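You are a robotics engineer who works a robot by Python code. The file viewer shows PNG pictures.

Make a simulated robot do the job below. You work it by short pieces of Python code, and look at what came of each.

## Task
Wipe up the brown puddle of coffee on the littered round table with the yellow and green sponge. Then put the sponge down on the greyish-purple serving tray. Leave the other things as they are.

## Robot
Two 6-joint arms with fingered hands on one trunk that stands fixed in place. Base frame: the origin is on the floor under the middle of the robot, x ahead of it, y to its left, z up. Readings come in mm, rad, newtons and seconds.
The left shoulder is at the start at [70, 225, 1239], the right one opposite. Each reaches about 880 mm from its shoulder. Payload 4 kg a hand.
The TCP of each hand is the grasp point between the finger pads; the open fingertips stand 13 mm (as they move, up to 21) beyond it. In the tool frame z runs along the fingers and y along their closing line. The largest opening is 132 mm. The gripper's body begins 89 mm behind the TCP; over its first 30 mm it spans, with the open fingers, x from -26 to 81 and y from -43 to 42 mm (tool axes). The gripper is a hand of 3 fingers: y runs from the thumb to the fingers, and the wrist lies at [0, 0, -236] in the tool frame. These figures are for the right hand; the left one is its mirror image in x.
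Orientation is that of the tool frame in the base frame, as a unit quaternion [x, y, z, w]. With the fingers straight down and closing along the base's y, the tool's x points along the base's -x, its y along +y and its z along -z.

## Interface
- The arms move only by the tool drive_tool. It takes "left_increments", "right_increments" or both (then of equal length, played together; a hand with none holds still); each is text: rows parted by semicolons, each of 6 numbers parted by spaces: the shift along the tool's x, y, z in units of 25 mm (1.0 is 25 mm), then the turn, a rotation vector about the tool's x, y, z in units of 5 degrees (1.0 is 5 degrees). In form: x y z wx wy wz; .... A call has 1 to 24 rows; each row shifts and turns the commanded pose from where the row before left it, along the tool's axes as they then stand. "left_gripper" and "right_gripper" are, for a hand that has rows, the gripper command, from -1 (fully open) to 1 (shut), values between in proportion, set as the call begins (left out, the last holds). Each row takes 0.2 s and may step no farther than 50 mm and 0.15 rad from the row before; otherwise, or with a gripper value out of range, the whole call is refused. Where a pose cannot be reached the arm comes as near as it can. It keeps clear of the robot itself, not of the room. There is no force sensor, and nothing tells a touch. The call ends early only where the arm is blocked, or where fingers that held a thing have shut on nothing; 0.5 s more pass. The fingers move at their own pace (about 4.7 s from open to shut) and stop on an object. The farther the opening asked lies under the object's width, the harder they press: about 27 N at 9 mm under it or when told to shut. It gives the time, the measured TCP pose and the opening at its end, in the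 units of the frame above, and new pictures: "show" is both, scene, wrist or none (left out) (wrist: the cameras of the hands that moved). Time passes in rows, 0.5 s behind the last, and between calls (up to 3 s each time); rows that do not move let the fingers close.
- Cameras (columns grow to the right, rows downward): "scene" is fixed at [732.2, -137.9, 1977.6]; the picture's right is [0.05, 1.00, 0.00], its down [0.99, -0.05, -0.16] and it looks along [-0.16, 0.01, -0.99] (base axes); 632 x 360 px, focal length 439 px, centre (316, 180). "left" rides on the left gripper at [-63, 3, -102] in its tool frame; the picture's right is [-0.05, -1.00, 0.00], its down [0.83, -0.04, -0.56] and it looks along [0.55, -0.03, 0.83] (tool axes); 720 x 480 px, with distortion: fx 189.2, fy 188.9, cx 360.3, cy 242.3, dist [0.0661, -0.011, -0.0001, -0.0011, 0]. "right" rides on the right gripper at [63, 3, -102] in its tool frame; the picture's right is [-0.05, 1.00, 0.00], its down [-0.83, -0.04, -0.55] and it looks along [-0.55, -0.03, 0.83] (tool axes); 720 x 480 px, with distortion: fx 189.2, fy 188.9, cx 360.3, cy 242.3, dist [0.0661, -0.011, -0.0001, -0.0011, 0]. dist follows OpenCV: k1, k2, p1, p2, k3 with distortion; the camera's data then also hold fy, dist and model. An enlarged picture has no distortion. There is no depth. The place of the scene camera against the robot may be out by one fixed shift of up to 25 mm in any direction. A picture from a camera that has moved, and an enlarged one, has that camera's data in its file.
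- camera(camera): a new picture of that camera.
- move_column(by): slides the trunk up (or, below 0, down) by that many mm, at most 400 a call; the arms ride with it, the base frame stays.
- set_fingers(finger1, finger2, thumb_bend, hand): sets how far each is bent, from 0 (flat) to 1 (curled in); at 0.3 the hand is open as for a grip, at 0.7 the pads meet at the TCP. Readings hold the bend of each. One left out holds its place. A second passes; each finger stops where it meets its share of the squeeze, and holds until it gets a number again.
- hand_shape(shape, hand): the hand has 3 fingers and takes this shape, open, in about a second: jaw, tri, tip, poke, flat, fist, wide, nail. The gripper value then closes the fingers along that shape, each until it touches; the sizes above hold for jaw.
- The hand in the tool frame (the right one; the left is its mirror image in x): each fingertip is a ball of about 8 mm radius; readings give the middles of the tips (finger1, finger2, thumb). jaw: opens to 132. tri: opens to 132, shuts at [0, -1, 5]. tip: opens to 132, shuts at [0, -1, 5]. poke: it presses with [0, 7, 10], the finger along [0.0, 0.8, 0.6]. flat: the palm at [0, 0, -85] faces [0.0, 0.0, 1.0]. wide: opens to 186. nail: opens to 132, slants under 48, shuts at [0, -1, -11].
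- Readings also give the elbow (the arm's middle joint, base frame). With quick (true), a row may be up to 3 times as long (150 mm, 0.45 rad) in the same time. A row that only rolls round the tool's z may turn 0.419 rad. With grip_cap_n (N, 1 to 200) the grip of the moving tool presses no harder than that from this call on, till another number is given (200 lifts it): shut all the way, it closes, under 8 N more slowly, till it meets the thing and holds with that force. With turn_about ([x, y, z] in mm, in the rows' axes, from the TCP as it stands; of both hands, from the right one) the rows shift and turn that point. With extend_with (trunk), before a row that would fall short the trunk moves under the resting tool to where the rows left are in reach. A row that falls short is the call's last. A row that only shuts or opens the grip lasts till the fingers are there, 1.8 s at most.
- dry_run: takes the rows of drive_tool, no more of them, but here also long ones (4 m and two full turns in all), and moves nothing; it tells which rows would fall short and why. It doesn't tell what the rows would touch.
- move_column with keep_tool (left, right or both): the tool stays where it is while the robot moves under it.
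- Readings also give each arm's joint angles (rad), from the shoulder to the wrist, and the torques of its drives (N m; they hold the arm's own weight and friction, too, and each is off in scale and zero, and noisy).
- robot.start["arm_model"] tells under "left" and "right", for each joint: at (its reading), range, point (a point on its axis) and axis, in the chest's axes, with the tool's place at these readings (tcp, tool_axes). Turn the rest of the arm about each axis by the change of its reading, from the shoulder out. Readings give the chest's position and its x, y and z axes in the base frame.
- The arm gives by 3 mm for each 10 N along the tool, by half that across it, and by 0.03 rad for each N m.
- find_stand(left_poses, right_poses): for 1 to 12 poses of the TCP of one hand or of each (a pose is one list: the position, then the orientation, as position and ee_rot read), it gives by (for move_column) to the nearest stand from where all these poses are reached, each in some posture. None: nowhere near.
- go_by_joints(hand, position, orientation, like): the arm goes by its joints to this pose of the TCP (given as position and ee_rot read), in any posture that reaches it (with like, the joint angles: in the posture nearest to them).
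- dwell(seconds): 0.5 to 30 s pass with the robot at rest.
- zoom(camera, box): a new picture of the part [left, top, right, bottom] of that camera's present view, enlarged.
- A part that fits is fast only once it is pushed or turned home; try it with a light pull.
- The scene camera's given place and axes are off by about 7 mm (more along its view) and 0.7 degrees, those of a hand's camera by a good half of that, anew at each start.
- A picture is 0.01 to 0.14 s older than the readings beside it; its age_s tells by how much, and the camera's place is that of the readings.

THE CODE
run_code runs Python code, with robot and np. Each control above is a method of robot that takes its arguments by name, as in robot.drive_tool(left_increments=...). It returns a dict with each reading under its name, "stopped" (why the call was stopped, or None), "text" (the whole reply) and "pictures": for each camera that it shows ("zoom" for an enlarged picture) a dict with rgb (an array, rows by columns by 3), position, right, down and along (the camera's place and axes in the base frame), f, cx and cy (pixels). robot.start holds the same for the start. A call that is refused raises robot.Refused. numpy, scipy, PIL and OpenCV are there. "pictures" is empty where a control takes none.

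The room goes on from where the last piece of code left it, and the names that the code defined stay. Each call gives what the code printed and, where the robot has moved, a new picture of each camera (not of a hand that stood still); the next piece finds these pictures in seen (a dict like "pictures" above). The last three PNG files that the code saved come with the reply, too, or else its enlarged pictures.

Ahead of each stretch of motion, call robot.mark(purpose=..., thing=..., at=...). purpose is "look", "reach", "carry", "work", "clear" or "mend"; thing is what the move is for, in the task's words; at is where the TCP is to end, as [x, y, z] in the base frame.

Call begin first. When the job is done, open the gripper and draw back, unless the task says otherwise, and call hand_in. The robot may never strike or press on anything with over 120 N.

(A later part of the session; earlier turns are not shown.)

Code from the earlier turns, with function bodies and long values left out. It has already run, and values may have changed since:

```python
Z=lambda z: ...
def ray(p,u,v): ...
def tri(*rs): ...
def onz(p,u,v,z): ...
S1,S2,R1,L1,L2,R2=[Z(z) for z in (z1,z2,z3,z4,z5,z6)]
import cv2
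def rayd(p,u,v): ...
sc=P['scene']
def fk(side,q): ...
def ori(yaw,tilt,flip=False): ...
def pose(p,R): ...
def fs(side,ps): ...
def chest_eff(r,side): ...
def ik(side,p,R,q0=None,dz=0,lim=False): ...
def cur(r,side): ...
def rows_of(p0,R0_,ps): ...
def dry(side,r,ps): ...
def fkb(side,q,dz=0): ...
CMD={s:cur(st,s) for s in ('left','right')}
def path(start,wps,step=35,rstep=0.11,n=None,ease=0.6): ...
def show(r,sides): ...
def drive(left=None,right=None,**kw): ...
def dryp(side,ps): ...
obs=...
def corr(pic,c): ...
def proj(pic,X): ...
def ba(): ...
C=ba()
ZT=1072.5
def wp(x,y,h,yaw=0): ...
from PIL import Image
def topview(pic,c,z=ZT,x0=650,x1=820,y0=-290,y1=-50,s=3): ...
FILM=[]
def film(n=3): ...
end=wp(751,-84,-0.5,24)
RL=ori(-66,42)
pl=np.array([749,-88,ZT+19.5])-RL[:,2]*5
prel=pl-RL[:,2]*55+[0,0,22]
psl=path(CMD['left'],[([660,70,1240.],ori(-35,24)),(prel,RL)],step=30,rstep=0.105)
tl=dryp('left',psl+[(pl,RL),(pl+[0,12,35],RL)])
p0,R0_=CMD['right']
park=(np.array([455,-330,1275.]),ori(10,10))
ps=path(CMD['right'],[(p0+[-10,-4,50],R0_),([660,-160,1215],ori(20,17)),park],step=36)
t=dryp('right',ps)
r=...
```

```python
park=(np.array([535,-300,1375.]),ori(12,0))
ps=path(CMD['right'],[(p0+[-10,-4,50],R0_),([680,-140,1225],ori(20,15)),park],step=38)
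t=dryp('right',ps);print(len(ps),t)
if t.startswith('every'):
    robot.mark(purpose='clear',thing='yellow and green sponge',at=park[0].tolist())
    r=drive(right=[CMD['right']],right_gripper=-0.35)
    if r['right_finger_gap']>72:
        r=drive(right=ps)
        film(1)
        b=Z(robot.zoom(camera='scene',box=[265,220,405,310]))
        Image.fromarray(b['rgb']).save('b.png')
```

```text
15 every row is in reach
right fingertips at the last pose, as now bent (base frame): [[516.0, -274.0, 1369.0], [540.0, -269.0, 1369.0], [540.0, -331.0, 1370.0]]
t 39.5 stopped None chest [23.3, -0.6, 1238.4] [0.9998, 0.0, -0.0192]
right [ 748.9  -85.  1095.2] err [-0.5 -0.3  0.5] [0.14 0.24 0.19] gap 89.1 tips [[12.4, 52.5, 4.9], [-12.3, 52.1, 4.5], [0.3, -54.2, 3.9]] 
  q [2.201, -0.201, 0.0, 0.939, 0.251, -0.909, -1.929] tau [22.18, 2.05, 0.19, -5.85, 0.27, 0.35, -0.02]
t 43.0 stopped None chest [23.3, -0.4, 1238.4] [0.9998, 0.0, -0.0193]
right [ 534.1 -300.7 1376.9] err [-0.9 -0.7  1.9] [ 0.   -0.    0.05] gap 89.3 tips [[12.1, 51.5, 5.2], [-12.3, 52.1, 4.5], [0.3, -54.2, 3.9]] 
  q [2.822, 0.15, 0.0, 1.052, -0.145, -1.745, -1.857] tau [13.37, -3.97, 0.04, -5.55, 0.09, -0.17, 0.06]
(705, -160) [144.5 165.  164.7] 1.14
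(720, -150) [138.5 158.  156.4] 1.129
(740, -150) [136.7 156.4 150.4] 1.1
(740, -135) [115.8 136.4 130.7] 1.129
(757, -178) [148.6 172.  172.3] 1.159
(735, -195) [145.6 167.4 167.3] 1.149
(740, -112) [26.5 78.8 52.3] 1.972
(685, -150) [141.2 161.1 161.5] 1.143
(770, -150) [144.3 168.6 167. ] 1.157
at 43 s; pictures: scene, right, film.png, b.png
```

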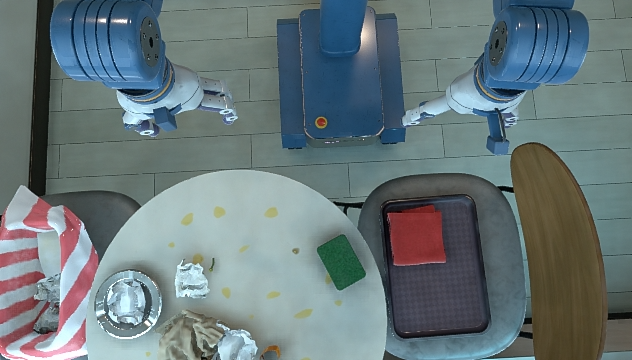

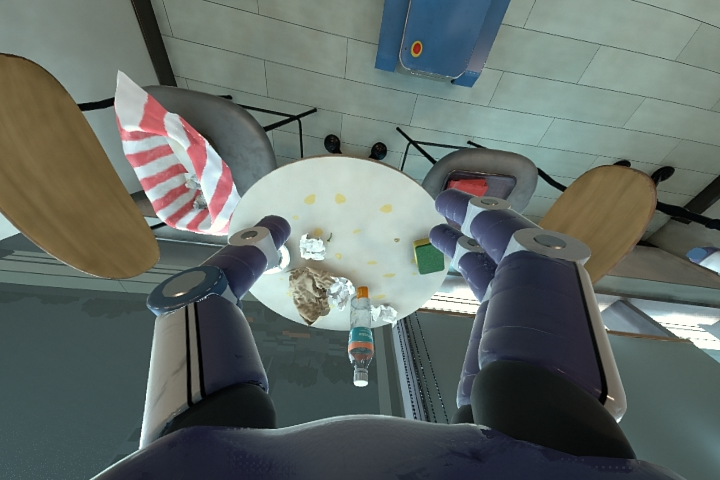

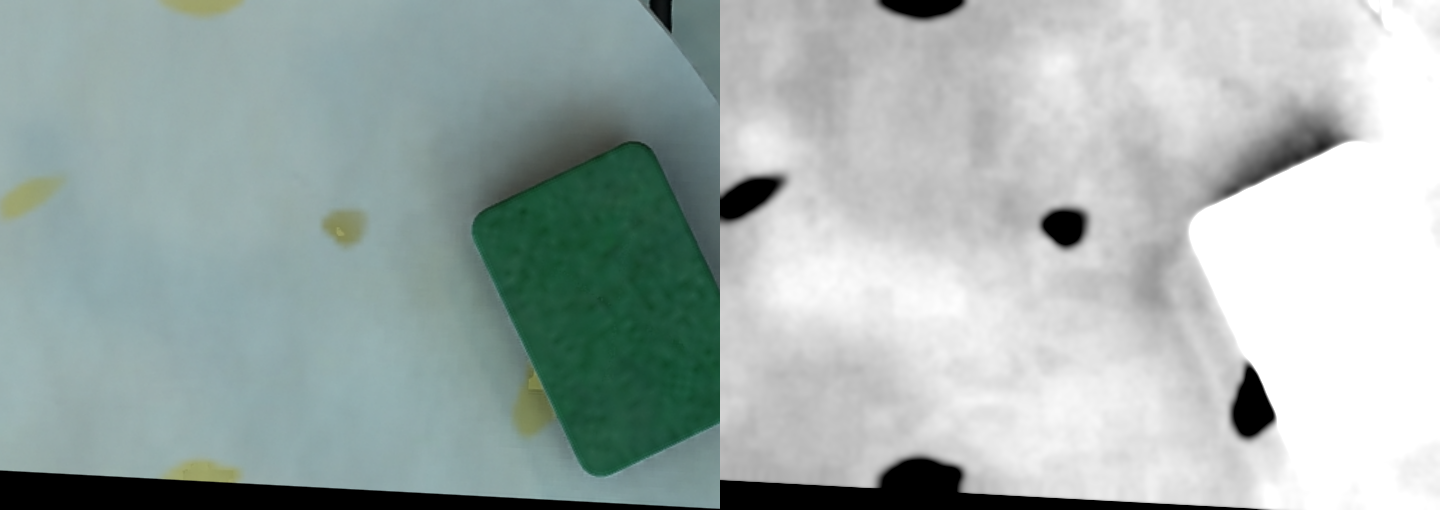

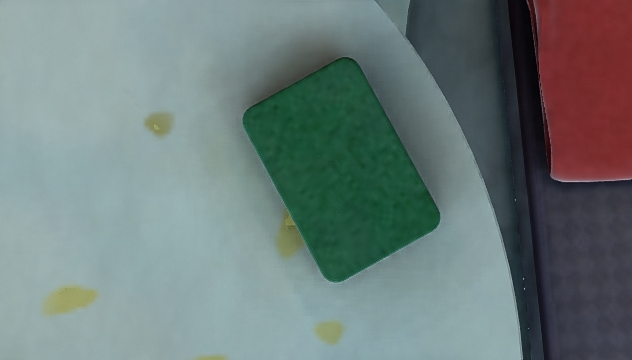

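```python
bc=corr(b,C['s'])
im=b['rgb'].astype(int);m=((im[...,1]-im[...,0]>30)&(im[...,0]<70)&(im[...,1]-im[...,2]>10)).astype(np.uint8)
cn=max(cv2.findContours(m,cv2.RETR_EXTERNAL,cv2.CHAIN_APPROX_NONE)[0],key=cv2.contourArea)[:,0]
W=np.array([onz(bc,u+.5,v+.5,1101)[:2] for u,v in cn],np.float32);print(cv2.minAreaRect(W))
c1=Z(robot.zoom(camera='scene',box=[245,200,345,262]))
c2=Z(robot.zoom(camera='right',box=[350,195,440,285]))
c3=Z(robot.zoom(camera='left',box=[500,0,640,100]))
for T in FILM:print(T[219:235,335:355].mean((0,1)).round(1),T[0:8,190:215].mean((0,1)).round(1),T[192:202,25:35].mean((0,1)).round(1))
```

```text
((752.430908203125, -85.5875473022461), (94.52297973632812, 64.69459533691406), 25.392919540405273)
[130.8 135.9  88.2] [126.4 125.   80.1] [ 95.3 120.  133.5]
[131.3 136.4  89.5] [129.  128.1  82.5] [ 87.9 125.8 156.5]
[131.5 136.7  90.3] [129.2 128.2  82.5] [ 87.4 125.8 156.8]
[134.4 139.4  94. ] [143.9 151.3 104.1] [151.6 160.7 114.2]
[134.5 140.6  96.1] [156.6 161.2 109.2] [152.8 161.3 114. ]
at 43 s; pictures: 189_zoom.png, 190_zoom.png, 191_zoom.png
```

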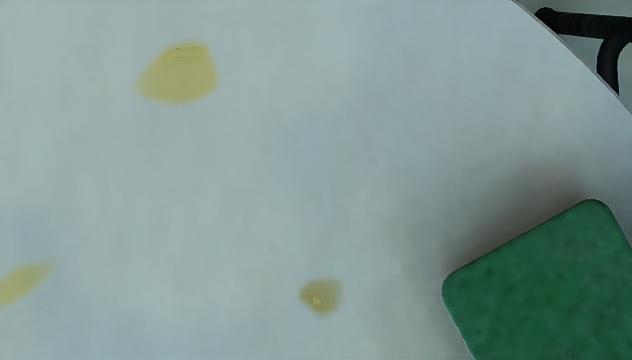

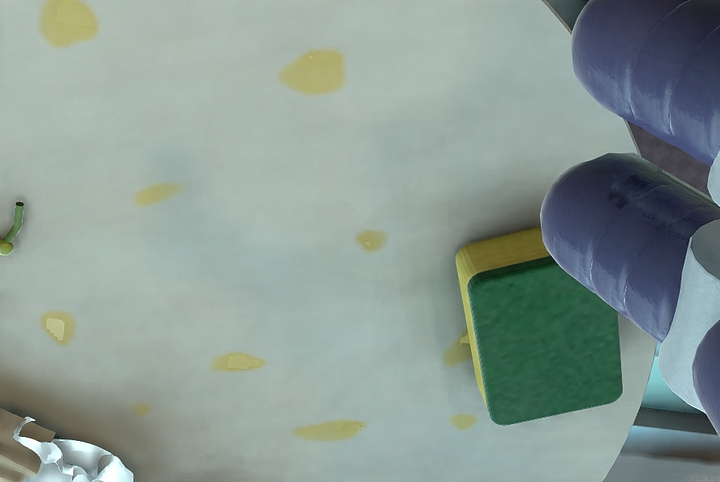

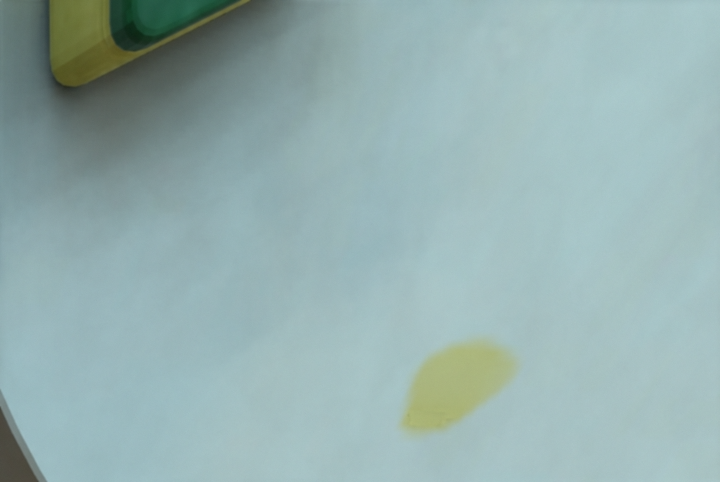

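```python
CMD['left']=cur(r,'left')
TL=41
RL=ori(-64.6,TL);cl=np.array([752.4,-85.6,ZT+19.5]);pl=cl-RL[:,2]*5
prel=pl-RL[:,2]*50+[0,0,20]
psl=path(CMD['left'],[([665,70,1235.],ori(-35,24)),(prel,RL)],step=30,rstep=0.105)
tl=dryp('left',psl+[(pl,RL),(pl+[0,12,35],RL)]);print(len(psl),tl)
if tl.startswith('every'):
    robot.mark(purpose='reach',thing='yellow and green sponge',at=pl.round(1).tolist())
    r=drive(left=psl);r_prel=r
    L3=Z(robot.zoom(camera='left',box=[200,110,520,310]))
```

```text
17 every row is in reach
left fingertips at the last pose, as now bent (base frame): [[822.0, -51.0, 1137.0], [814.0, -34.0, 1121.0], [683.0, -105.0, 1129.0]]
t 47.6 stopped None chest [23.1, -0.6, 1238.4] [0.9998, 0.0, -0.019]
left [ 734.4  -53.3 1157.1] err [-2.5 -0.3  3.6] [-0.12 -0.13 -0.24] gap 131.7 tips [[-11.7, 73.6, 4.6], [12.3, 73.9, 4.8], [0.5, -75.3, 4.1]] 
  q [2.232, -0.26, 0.0, 0.927, 0.885, -0.956, 0.265] tau [12.61, 1.85, 0.3, -8.25, 0.48, 0.08, 0.18]
at 48 s; pictures: scene, left, 194_zoom.png
```

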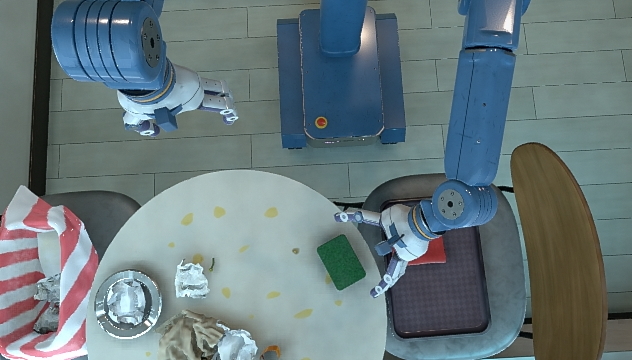

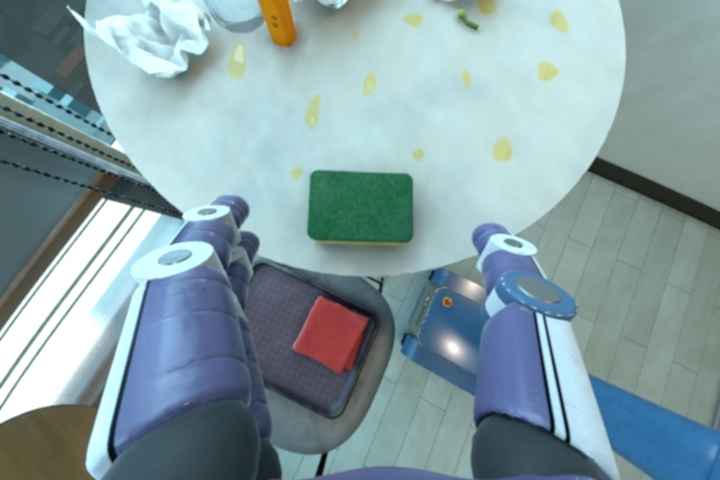

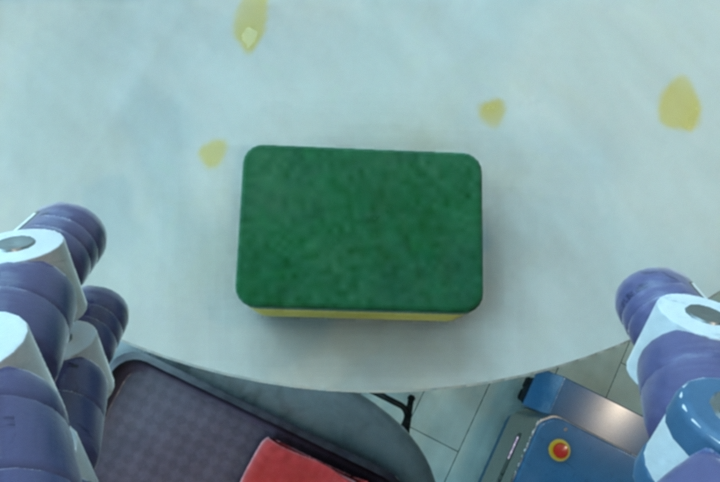

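```python
L3c=corr(L3,C['l'])
im=L3['rgb'].astype(int);m=((im[...,1]-im[...,0]>35)&(im[...,0]<90)&(im[...,1]-im[...,2]>12)).astype(np.uint8)
cn=max(cv2.findContours(m,cv2.RETR_EXTERNAL,cv2.CHAIN_APPROX_NONE)[0],key=cv2.contourArea)[:,0]
W=np.array([onz(L3c,u+.5,v+.5,1100.5)[:2] for u,v in cn],np.float32);print(cv2.minAreaRect(W))
print(onz(L3c,492,112,ZT),onz(L3c,680,105,ZT))
L4=Z(robot.zoom(camera='left',box=[230,250,410,430]))
L5=Z(robot.zoom(camera='left',box=[390,0,600,170]))
print({a:b for a,b in L4.items() if a!='rgb'})
```

```text
((749.8948364257812, -85.6769027709961), (96.59033966064453, 66.0985107421875), 25.594099044799805)
[ 723.7 -175.1 1072.5] [ 642.9 -222.5 1072.5]
{'position': array([ 729.3,  -35.2, 1274.9]), 'right': array([-0.8878, -0.459 ,  0.0331]), 'down': array([-0.4594,  0.8796, -0.1241]), 'along': array([ 0.0279, -0.1254, -0.9917]), 'f': 532.9, 'cx': 468.4, 'cy': -21.2, 'age_s': 0.081}
at 48 s; pictures: 196_zoom.png, 197_zoom.png
```

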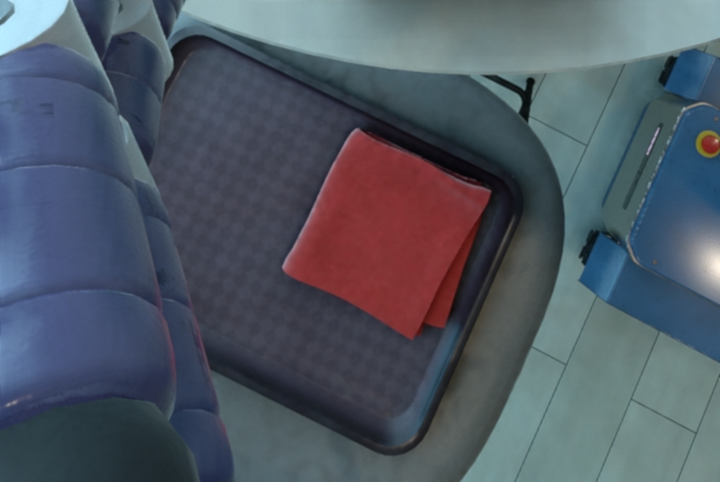

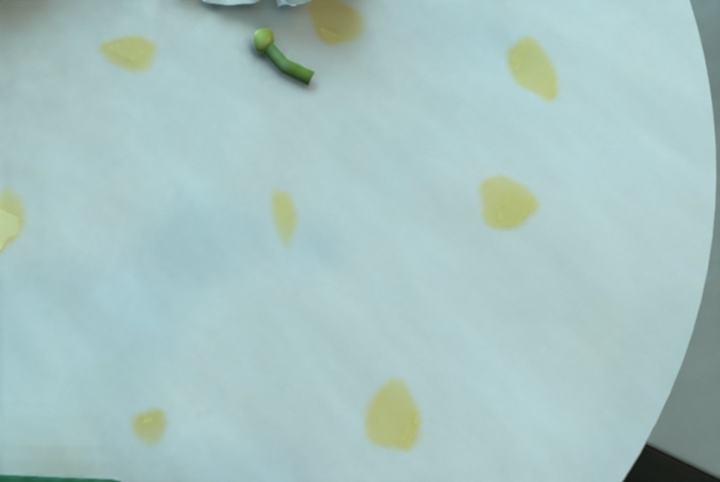

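```python
obs['A'].append(('l',L5,394,418,3));obs['B'].append(('l',L5,284,216,2));obs['C'].append(('l',L5,533,68,2));obs['dot'].append(('l',L5,149,426,2))
obs['stem'].append(('l',L5,263,40,1.5));obs['stem2'].append(('l',L5,311,77,1.5))
obs['nap1'].append(('l',L4,414,339,1.2));obs['nap2'].append(('l',L4,444,328,1.2));obs['nap3'].append(('l',L4,491,191,1.5));obs['nap4'].append(('l',L4,282,269,2))
C=ba()
L3c=corr(L3,C['l'])
for zt in (1099,1101,1103):
    W=np.array([onz(L3c,u+.5,v+.5,zt)[:2] for u,v in cn],np.float32);print(zt,cv2.minAreaRect(W))
```

```text
chi2 26.79764917336046 65
{'s': array([ 6.8686, -8.64  ,  3.9433, -0.001 , -0.0034, -0.0011]), 'r': array([-1.5286,  3.1479,  3.0373, -0.0046,  0.0091,  0.0066]), 'l': array([-2.226 ,  0.0016,  4.2754, -0.002 , -0.0021,  0.0074])}
A [ 644.6 -221.2 1074. ] [0.7 0.9 1.6]
B [ 714.6 -278.9 1074. ] [0.7 0.9 1.3]
C [ 649.5 -394.  1073.2] [0.7 1.1 1.2]
D [ 700.  -426.  1073.8] [0.7 1.1 1.3]
E [ 730.3 -372.3 1075.6] [1.1 1.3 1.8]
F [ 809.2 -223.1 1074.1] [3.2 1.2 3.2]
dot [ 724.7 -174.2 1074.1] [0.9 0.9 1.6]
stem [ 753.5 -346.6 1075.6] [0.7 1.  1.2]
stem2 [ 729.4 -341.4 1074.8] [0.6 1.  1.2]
nap1 [639.9 223.3 736.9] [1.6 2.4 4.7]
nap2 [617.1 205.2 729.9] [1.6 2.3 4.7]
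nap3 [634.8  72.2 738.6] [1.5 1.8 4.8]
nap4 [778.9 223.4 734.7] [2.2 2.3 6.1]
1099 ((751.2935791015625, -86.98643493652344), (96.92425537109375, 66.24847412109375), 25.463346481323242)
1101 ((751.038818359375, -86.35868072509766), (95.7309799194336, 65.51060485839844), 25.387941360473633)
1103 ((750.805419921875, -85.7103271484375), (94.66981506347656, 64.70003509521484), 25.36832046508789)
at 48 s; pictures: none, as the robot has not moved
```

```python
CMD['left']=(CMD['left'][0]+[-1.8,-0.2,2.8],CMD['left'][1])
ZT=1073.8
cl=np.array([751.2,-85.7,ZT+19.5]);pl=cl-RL[:,2]*5
ps=path(CMD['left'],[(pl,RL)],n=6,ease=0.9)
t=dryp('left',ps);print(t)
if t.startswith('every'):
    robot.mark(purpose='reach',thing='yellow and green sponge',at=pl.round(1).tolist())
    r=drive(left=ps,left_gripper=-0.8)
    if not r['stopped']:
        r=drive(left=[CMD['left']],left_gripper=-0.2,grip_cap_n=10);r_lgrip=r
        L6=Z(robot.zoom(camera='left',box=[220,130,500,330]))
```

```text
every row is in reach
left fingertips at the last pose, as now bent (base frame): [[822.0, -62.0, 1100.0], [815.0, -46.0, 1084.0], [684.0, -117.0, 1092.0]]
t 49.2 stopped None chest [23.3, -0.6, 1238.5] [0.9998, 0.0, -0.0192]
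left [ 752.7  -82.2 1095.2] err [ 2.9  0.5 -1.9] [ 0.21  0.26 -0.09] gap 118.0 tips [[-12.0, 67.5, 5.6], [11.7, 66.9, 4.9], [0.0, -68.0, 3.7]] 
  q [2.047, -0.298, 0.0, 0.764, 0.852, -0.901, 0.312] tau [13.98, 1.43, 0.27, -8.08, 0.55, 0.13, 0.12]
t 50.7 stopped None chest [23.0, -0.6, 1238.5] [0.9998, 0.0, -0.019]
left [ 751.1  -82.  1097.3] err [1.3 0.7 0.2] [ 0.08  0.26 -0.04] gap 72.9 tips [[-11.5, 40.1, 6.1], [11.4, 42.5, 5.1], [-0.2, -46.7, 4.9]] 
  q [2.049, -0.297, 0.0, 0.764, 0.853, -0.902, 0.311] tau [13.09, 2.01, 0.38, -7.59, 0.3, -0.06, 0.03]
at 51 s; pictures: scene, left, 201_zoom.png
```

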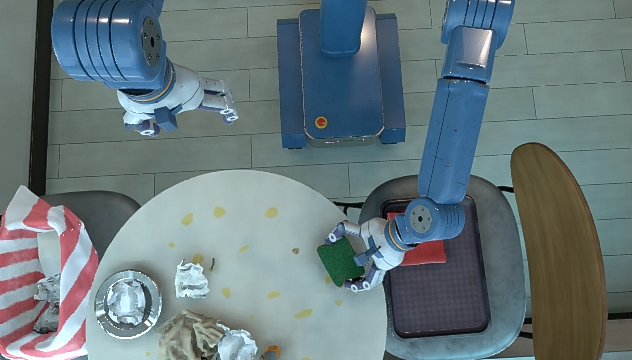

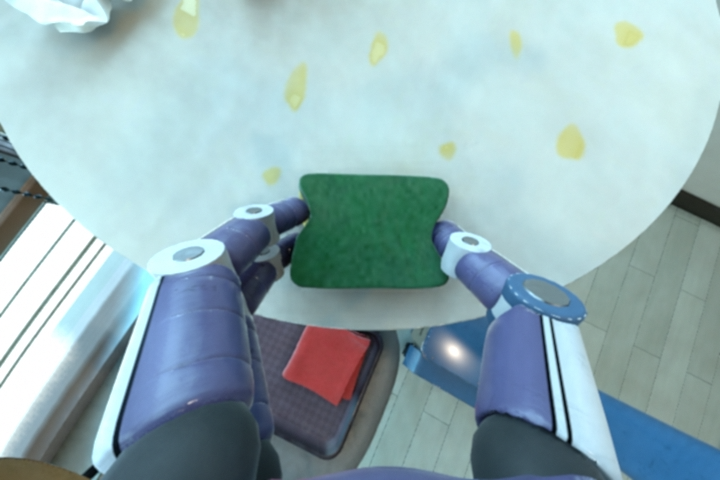

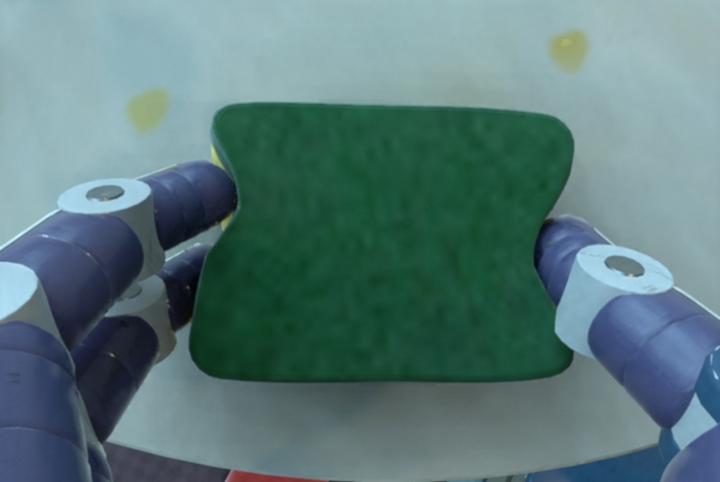

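```python
RT=ori(-5,TL)
over=(np.array([832,175,1010.]),RT)
ps=path(CMD['left'],[(pl+[0,12,33],RL),([785,45,1140],ori(-38,TL)),([822,150,1100],ori(-12,TL)),over],step=28,rstep=0.1)
t=dryp('left',ps);print(len(ps),t)
print(ik('left',np.array([832,175,748.]),RT,dz=-200),fs('left',[pose([832,175,748.],RT)]))
if t.startswith('every'):
    robot.mark(purpose='carry',thing='yellow and green sponge',at=[832,175,750])
    r=drive(left=ps);r_over=r
    L7=Z(robot.zoom(camera='left',box=[250,130,490,400]))
    b2=Z(robot.zoom(camera='scene',box=[260,210,400,310]))
```

```text
18 every row is in reach
left fingertips at the last pose, as now bent (base frame): [[850.0, 213.0, 1012.0], [831.0, 217.0, 997.0], [832.0, 127.0, 1005.0]]
(array([ 1.87, -0.07,  0.  ,  0.93,  0.14, -0.2 ,  1.43]), 0.0) by: -300.0
t 55.5 stopped None chest [23.3, -0.7, 1238.4] [0.9998, 0.0, -0.0192]
left [ 832.5  173.8 1008.2] err [ 0.5 -1.2 -1.8] [ 0.36 -0.02  0.12] gap 72.5 tips [[-12.1, 40.6, 4.9], [11.4, 42.5, 5.1], [0.0, -51.4, 3.5]] 
  q [2.012, -0.075, 0.0, 1.021, 0.12, -0.257, 1.457] tau [13.8, 0.14, 0.39, -7.68, 0.13, 0.54, 0.11]
at 56 s; pictures: scene, left, 206_zoom.png, 207_zoom.png
```

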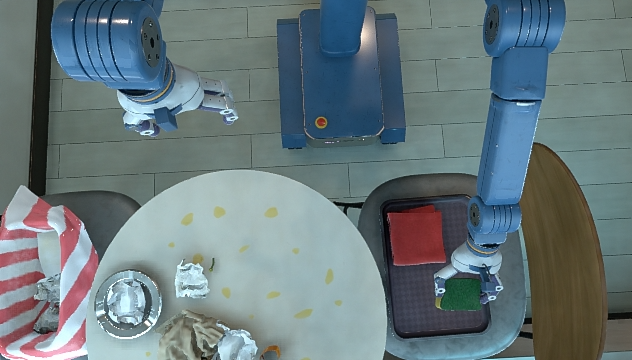

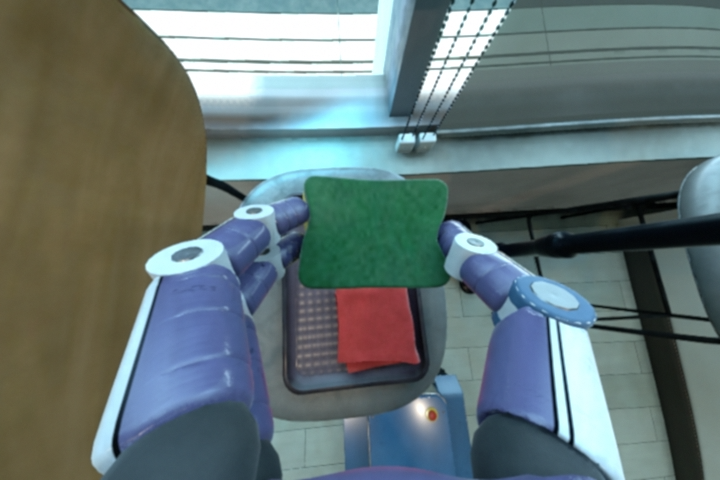

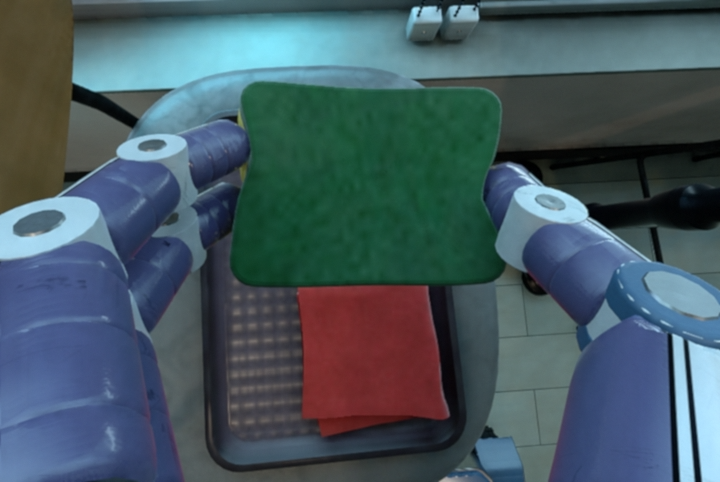

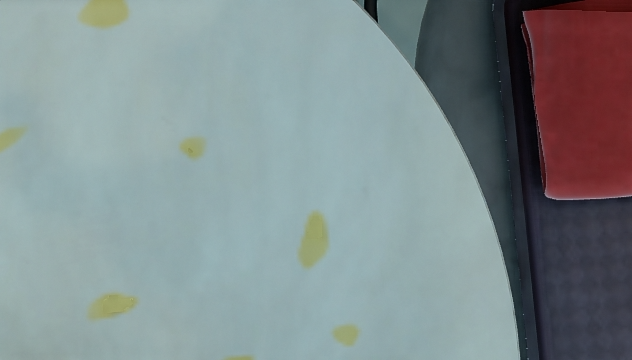

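```python
obs['nap1'].append(('l',L7,302,418,1.2));obs['nap2'].append(('l',L7,321,437,1.2));obs['nap3'].append(('l',L7,449,419,1.5))
robot.mark(purpose='carry',thing='yellow and green sponge',at=[832,175,750])
r=robot.move_column(by=-210);r_low=r
CMD['left']=cur(r,'left');CMD['right']=cur(r,'right');show(r,['left','right'])
L8=Z(robot.zoom(camera='left',box=[240,270,500,470]))
L9=Z(robot.zoom(camera='left',box=[190,70,530,290]))
S3=Z(robot.zoom(camera='scene',box=[370,225,510,350]))
```

```text
t 58.6 stopped None chest [19.6, -0.1, 1030.2] [0.9998, 0.0, -0.0189]
left [831.1 174.6 797.9] err [0. 0. 0.] [0. 0. 0.] gap 72.5 tips [[-12.1, 40.6, 4.9], [11.4, 42.5, 5.1], [0.0, -51.4, 3.5]] 
  q [1.998, -0.072, 0.0, 0.998, 0.131, -0.267, 1.443] tau [13.91, 0.42, 0.08, -8.41, 0.06, 0.5, 0.09]
right [ 534.7 -301.  1166.6] err [0. 0. 0.] [0. 0. 0.] gap 89.3 tips [[12.1, 51.5, 5.2], [-12.3, 52.1, 4.5], [0.3, -54.2, 3.9]] 
  q [2.805, 0.147, 0.0, 1.026, -0.141, -1.754, -1.859] tau [14.42, -3.38, 0.17, -4.84, 0.16, 0.04, 0.01]
at 59 s; pictures: scene, right, left, 210_zoom.png, 211_zoom.png, 212_zoom.png
```

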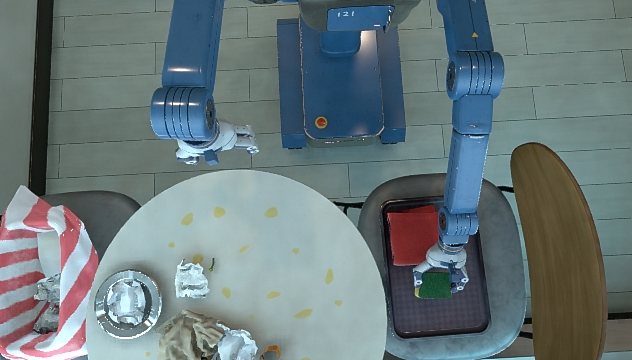

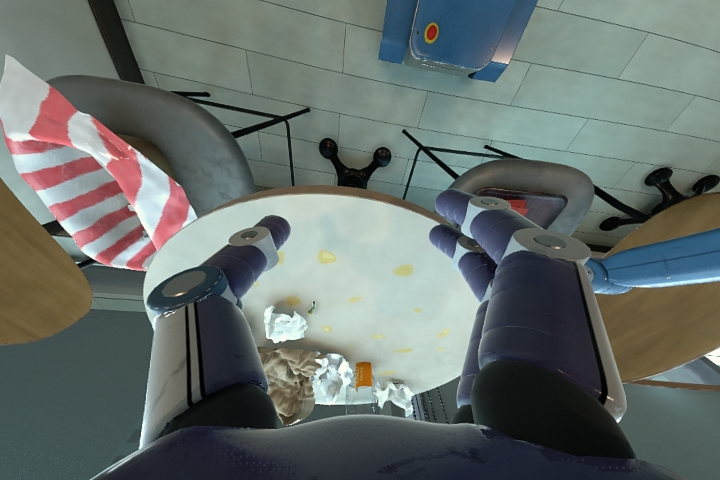

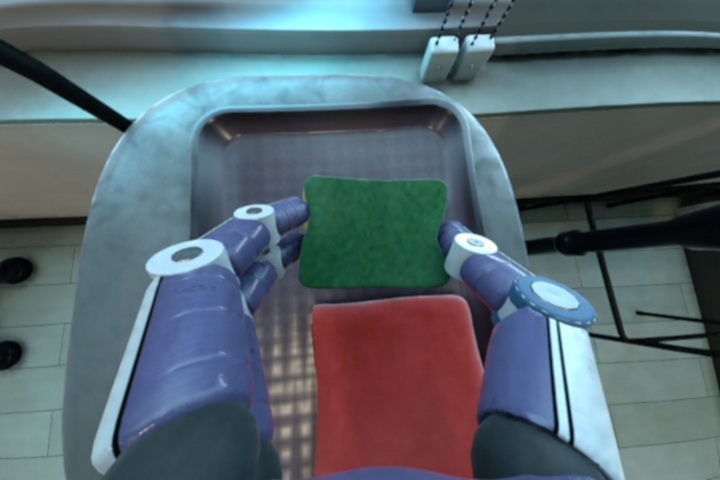

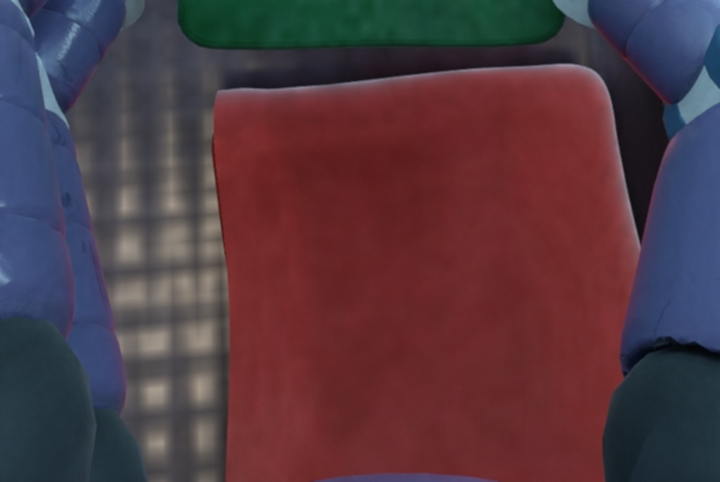

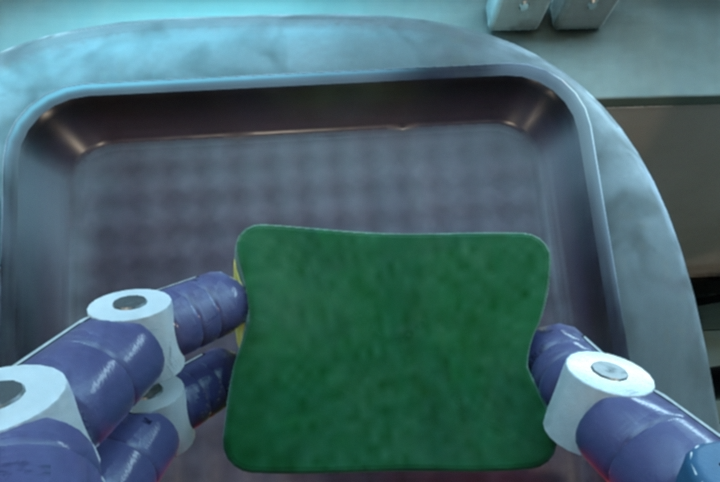

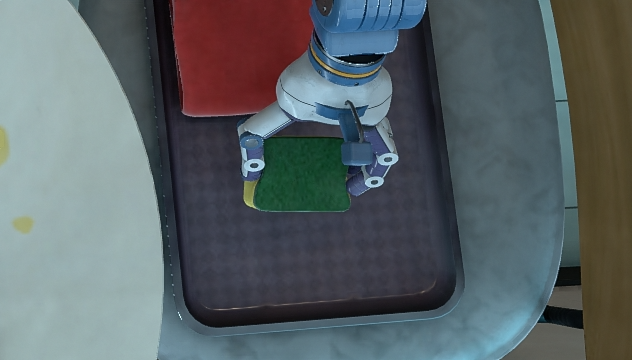

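```python
obs['nap4'].append(('l',L8,217,90,3))
obs['nap5']=[('l',L8,598,70,6),('l',L4,356,128,2),('s',S3,183,114,1.5),('l',L2,495,64,3)]
C=ba()
L9c=corr(L9,C['l']);S3c=corr(S3,C['s']);L4c=corr(L4,C['l'])
print('floor corners',tri(ray(L9c,80,156),ray(S3c,435,286)),tri(ray(L9c,532,135),ray(S3c,199,304)))
print('sponge far corners',tri(ray(L9c,241,228),ray(S3c,349,209)),tri(ray(L9c,544,239),ray(S3c,256,209)))
LL=Z(robot.zoom(camera='left',box=[215,120,465,200]))
SS=[Z(robot.zoom(camera='scene',box=[390,285,495,345])) for _ in range(4)]
SSm=dict(SS[0]);SSm['rgb']=np.mean([s['rgb'] for s in SS],0)
def hp(T):
    g=T.mean(2);g=cv2.GaussianBlur(g,(0,0),2)-cv2.GaussianBlur(g,(0,0),14);return (g-g.mean())/g.std()
for z in range(700,745,3):
    kw=dict(z=z,x0=900,x1=955,y0=85,y1=290,s=2)
    A=hp(topview(LL,'l',**kw));B=hp(topview(SSm,'s',**kw));D=hp(topview(L4,'l',**kw))
    print(z,round(float((A*B).mean()),3),round(float(np.corrcoef(A[:90,:150].ravel(),D[:90,:150].ravel())[0,1]),3))
kw=dict(z=724,x0=860,x1=1000,y0=40,y1=340,s=2)
Image.fromarray(np.clip(1.6*np.vstack([topview(L9,'l',**kw),topview(SSm,'s',**kw),topview(L4,'l',**kw)]),0,255).astype(np.uint8)).save('tv.png')
```

```text
chi2 43.69896439784768 78
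{'s': array([ 8.5796, -8.4627,  5.3472, -0.0012, -0.0056, -0.0004]), 'r': array([-1.3936,  3.0406,  3.448 , -0.0045,  0.0084,  0.0065]), 'l': array([-2.6769, -0.8374,  5.736 , -0.0021,  0.0013,  0.008 ])}
A [ 644.8 -221.4 1073.7] [0.6 0.8 1.5]
B [ 714.7 -279.1 1073.7] [0.6 0.9 1.3]
C [ 649.5 -394.1 1072.9] [0.6 1.1 1.2]
D [ 700.1 -426.2 1073.5] [0.6 1.  1.2]
E [ 730.4 -372.5 1075.3] [1.1 1.2 1.8]
F [ 809.2 -223.4 1073.8] [3.1 1.1 3.2]
dot [ 724.9 -174.5 1073.8] [0.7 0.8 1.5]
stem [ 753.5 -346.9 1075.2] [0.6 0.9 1.2]
stem2 [ 729.5 -341.6 1074.4] [0.6 0.9 1.2]
nap1 [639.8 221.4 737.3] [0.9 1.  3.3]
nap2 [617.  203.2 730.8] [0.9 1.  3.2]
nap3 [634.   70.  743.7] [0.9 1.  3. ]
nap4 [780.4 223.  725.9] [0.9 1.1 4. ]
nap5 [778.5  79.6 725.5] [1.1 1.2 3.6]
floor corners (array([952.3, 307. , 715. ]), [1.4, 1.4]) (array([955.3,  80.6, 717.8]), [1.1, 1.1])
sponge far corners (array([864.6, 205.8, 810.7]), [0.1, 0.1]) (array([861.6, 125. , 802.8]), [0.3, 0.3])
700 -0.05 -0.117
703 0.023 0.089
706 0.119 0.3
709 0.224 0.454
712 0.312 0.511
715 0.357 0.45
718 0.346 0.281
721 0.285 0.071
724 0.205 -0.035
727 0.114 0.014
730 0.078 0.112
733 0.02 0.196
736 -0.049 0.186
739 -0.077 0.097
742 -0.041 -0.05
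at 59 s; pictures: tv.png
```

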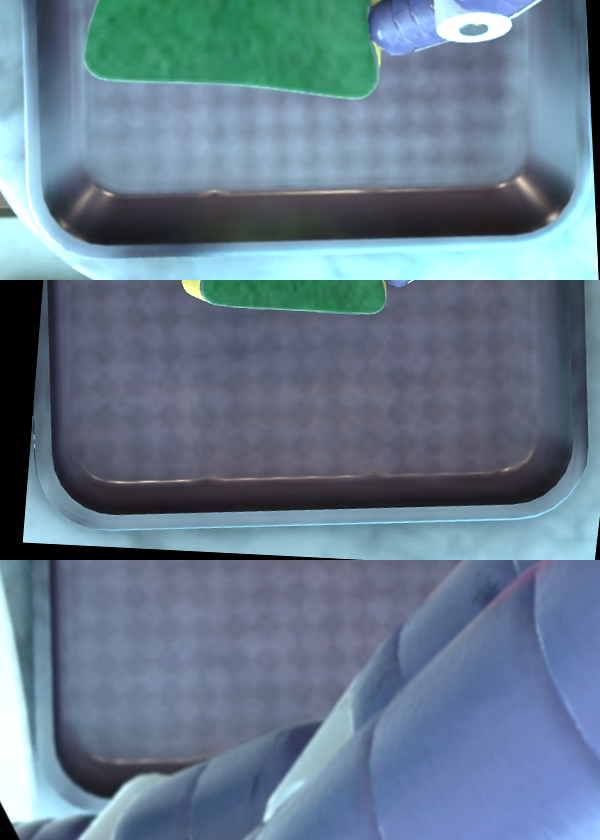

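```python
put=(np.array([835,178,739.5]),CMD['left'][1])
ps=path(CMD['left'],[put],n=8,ease=0.95)
t=dryp('left',ps);print(t)
if t.startswith('every'):
    robot.mark(purpose='carry',thing='yellow and green sponge',at=put[0].tolist())
    r=drive(left=ps);r_put=r
    L10=Z(robot.zoom(camera='left',box=[190,70,530,290]))
    L11=Z(robot.zoom(camera='left',box=[220,220,540,420]))
    S4=Z(robot.zoom(camera='scene',box=[380,250,485,310]))
```

```text
every row is in reach
left fingertips at the last pose, as now bent (base frame): [[853.0, 216.0, 745.0], [835.0, 220.0, 729.0], [835.0, 127.0, 737.0]]
t 61.3 stopped None chest [19.9, -0.1, 1030.1] [0.9998, 0.0, -0.0192]
left [837.3 177.6 740.8] err [ 2.3 -0.4  1.3] [0. 0. 0.] gap 72.7 tips [[-12.0, 40.7, 5.1], [11.4, 42.5, 5.1], [0.0, -51.4, 3.5]] 
  q [1.85, -0.063, 0.0, 0.89, 0.126, -0.229, 1.435] tau [14.56, 0.1, 0.25, -8.03, -0.03, 0.39, 0.16]
at 61 s; pictures: scene, left, 221_zoom.png, 222_zoom.png, 223_zoom.png
```

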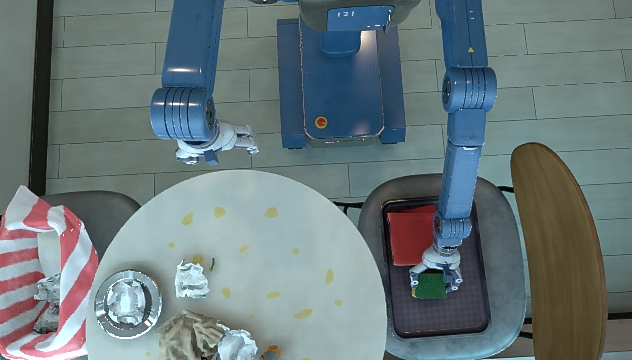

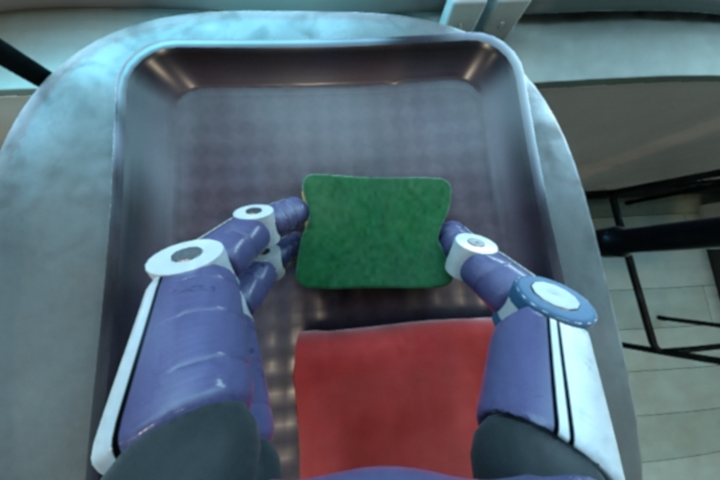

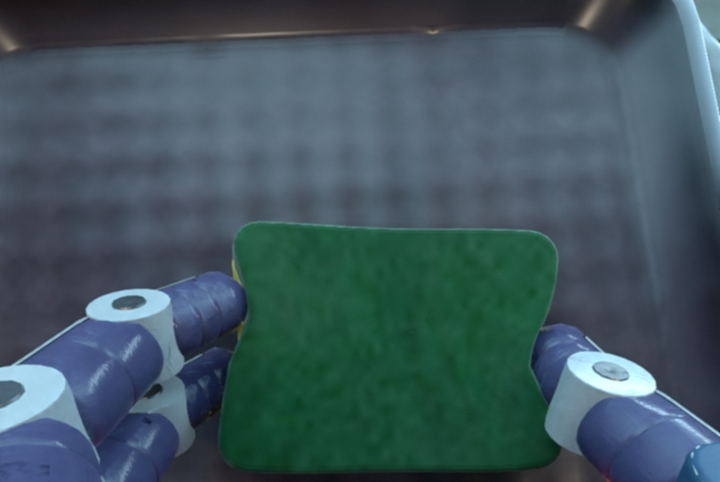

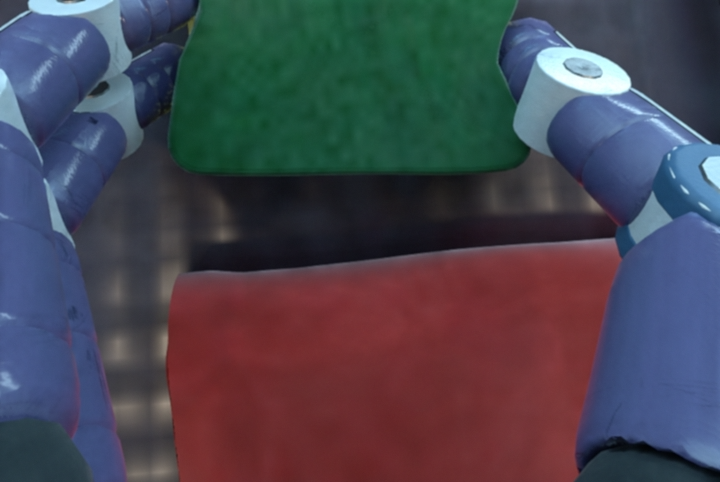

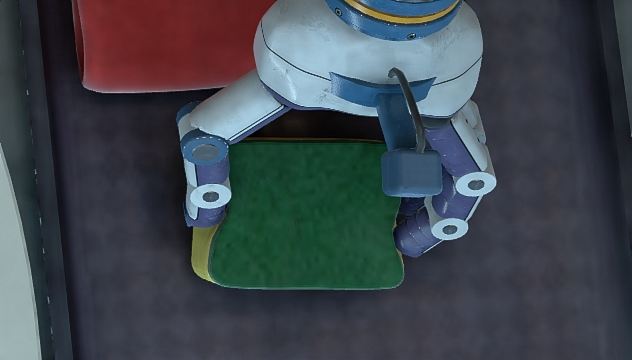

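```python
p0,R0_=CMD['left']
back=(p0+[-110,10,170],R0_)
ps=path(CMD['left'],[(p0+[-18,2,45],R0_),back],step=30)
t=dryp('left',ps);print(len(ps),t)
if t.startswith('every'):
    robot.mark(purpose='clear',thing='yellow and green sponge',at=back[0].round(1).tolist())
    r=drive(left=[CMD['left']],left_gripper=-1)
    if r['left_finger_gap']>112:
        r=drive(left=ps)
        S5=Z(robot.zoom(camera='scene',box=[350,170,550,360]))
        S6=Z(robot.zoom(camera='scene',box=[180,170,340,290]))
        now=robot.camera(camera='scene')['pictures']['scene']['rgb']
        Image.fromarray(np.vstack([sc['rgb'][160:],now[160:]])).resize((1264,800),Image.LANCZOS).save('cmp.png')
        Image.fromarray(S5['rgb']).save('tray.png');Image.fromarray(S6['rgb']).save('table.png')
```

```text
9 every row is in reach
left fingertips at the last pose, as now bent (base frame): [[742.0, 228.0, 914.0], [724.0, 230.0, 898.0], [724.0, 137.0, 907.0]]
t 62.2 stopped None chest [19.8, -0.1, 1030.1] [0.9998, 0.0, -0.0192]
left [837.8 178.2 739.7] err [2.8 0.2 0.2] [ 0.    0.11 -0.  ] gap 130.9 tips [[-11.5, 74.2, 4.9], [11.1, 74.3, 5.2], [-0.5, -74.5, 4.5]] 
  q [1.847, -0.061, 0.0, 0.883, 0.126, -0.23, 1.436] tau [14.55, 0.56, 0.02, -7.87, 0.01, 0.45, 0.19]
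t 64.6 stopped None chest [20.0, -0.1, 1030.1] [0.9998, 0.0, -0.0194]
left [725.9 188.3 910.9] err [0.9 0.3 1.4] [-0.04  0.    0.11] gap 131.7 tips [[-11.5, 74.2, 4.9], [11.1, 74.3, 5.2], [-0.5, -74.5, 4.5]] 
  q [2.517, -0.068, 0.0, 1.613, 0.398, -0.182, 1.178] tau [10.92, 0.24, 0.42, -7.58, 0.0, 0.38, 0.2]
at 65 s; pictures: scene, left, cmp.png, tray.png, table.png
```

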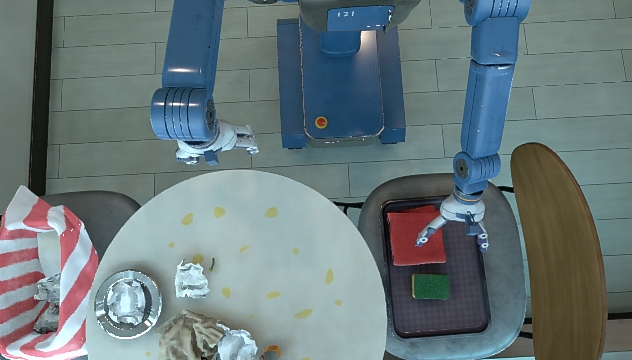

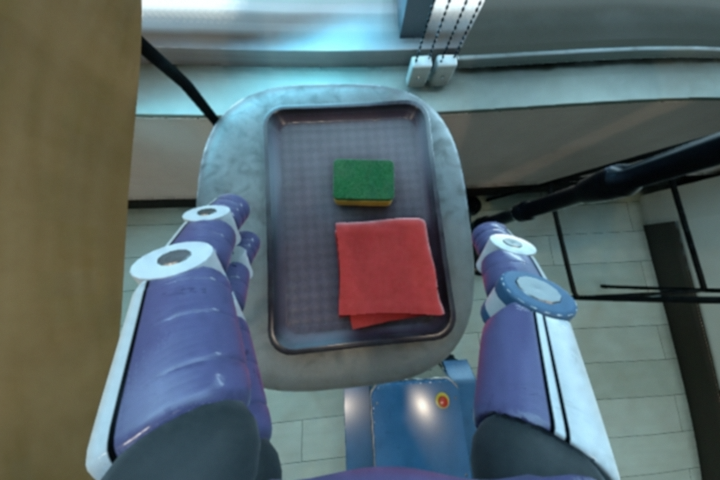

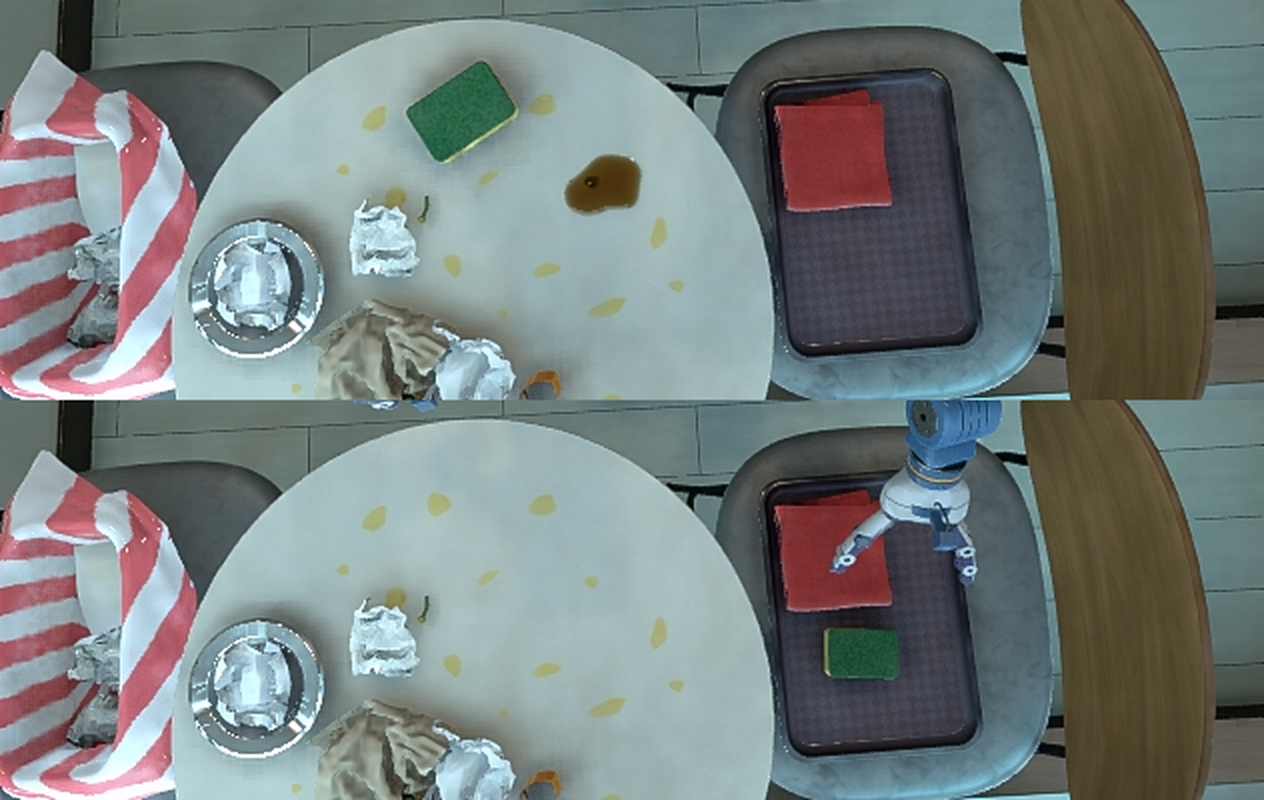

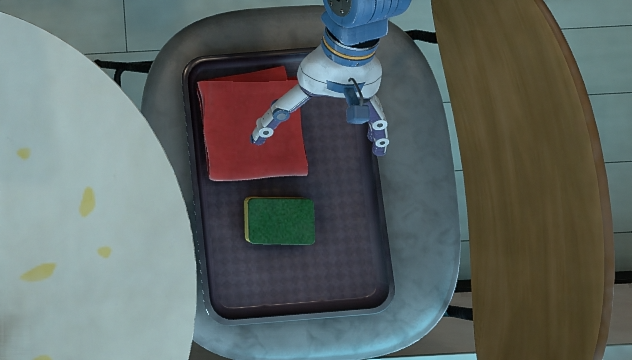

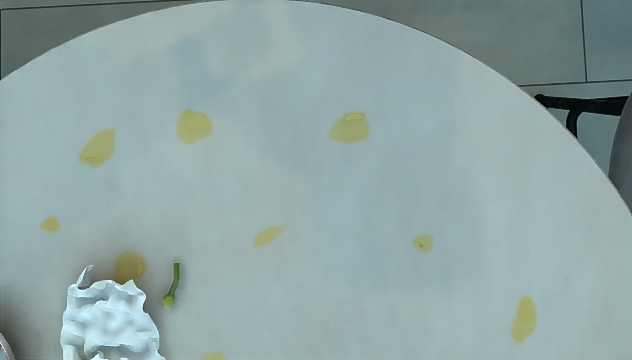

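Request:
hand_in()

```text
Handed in.
```

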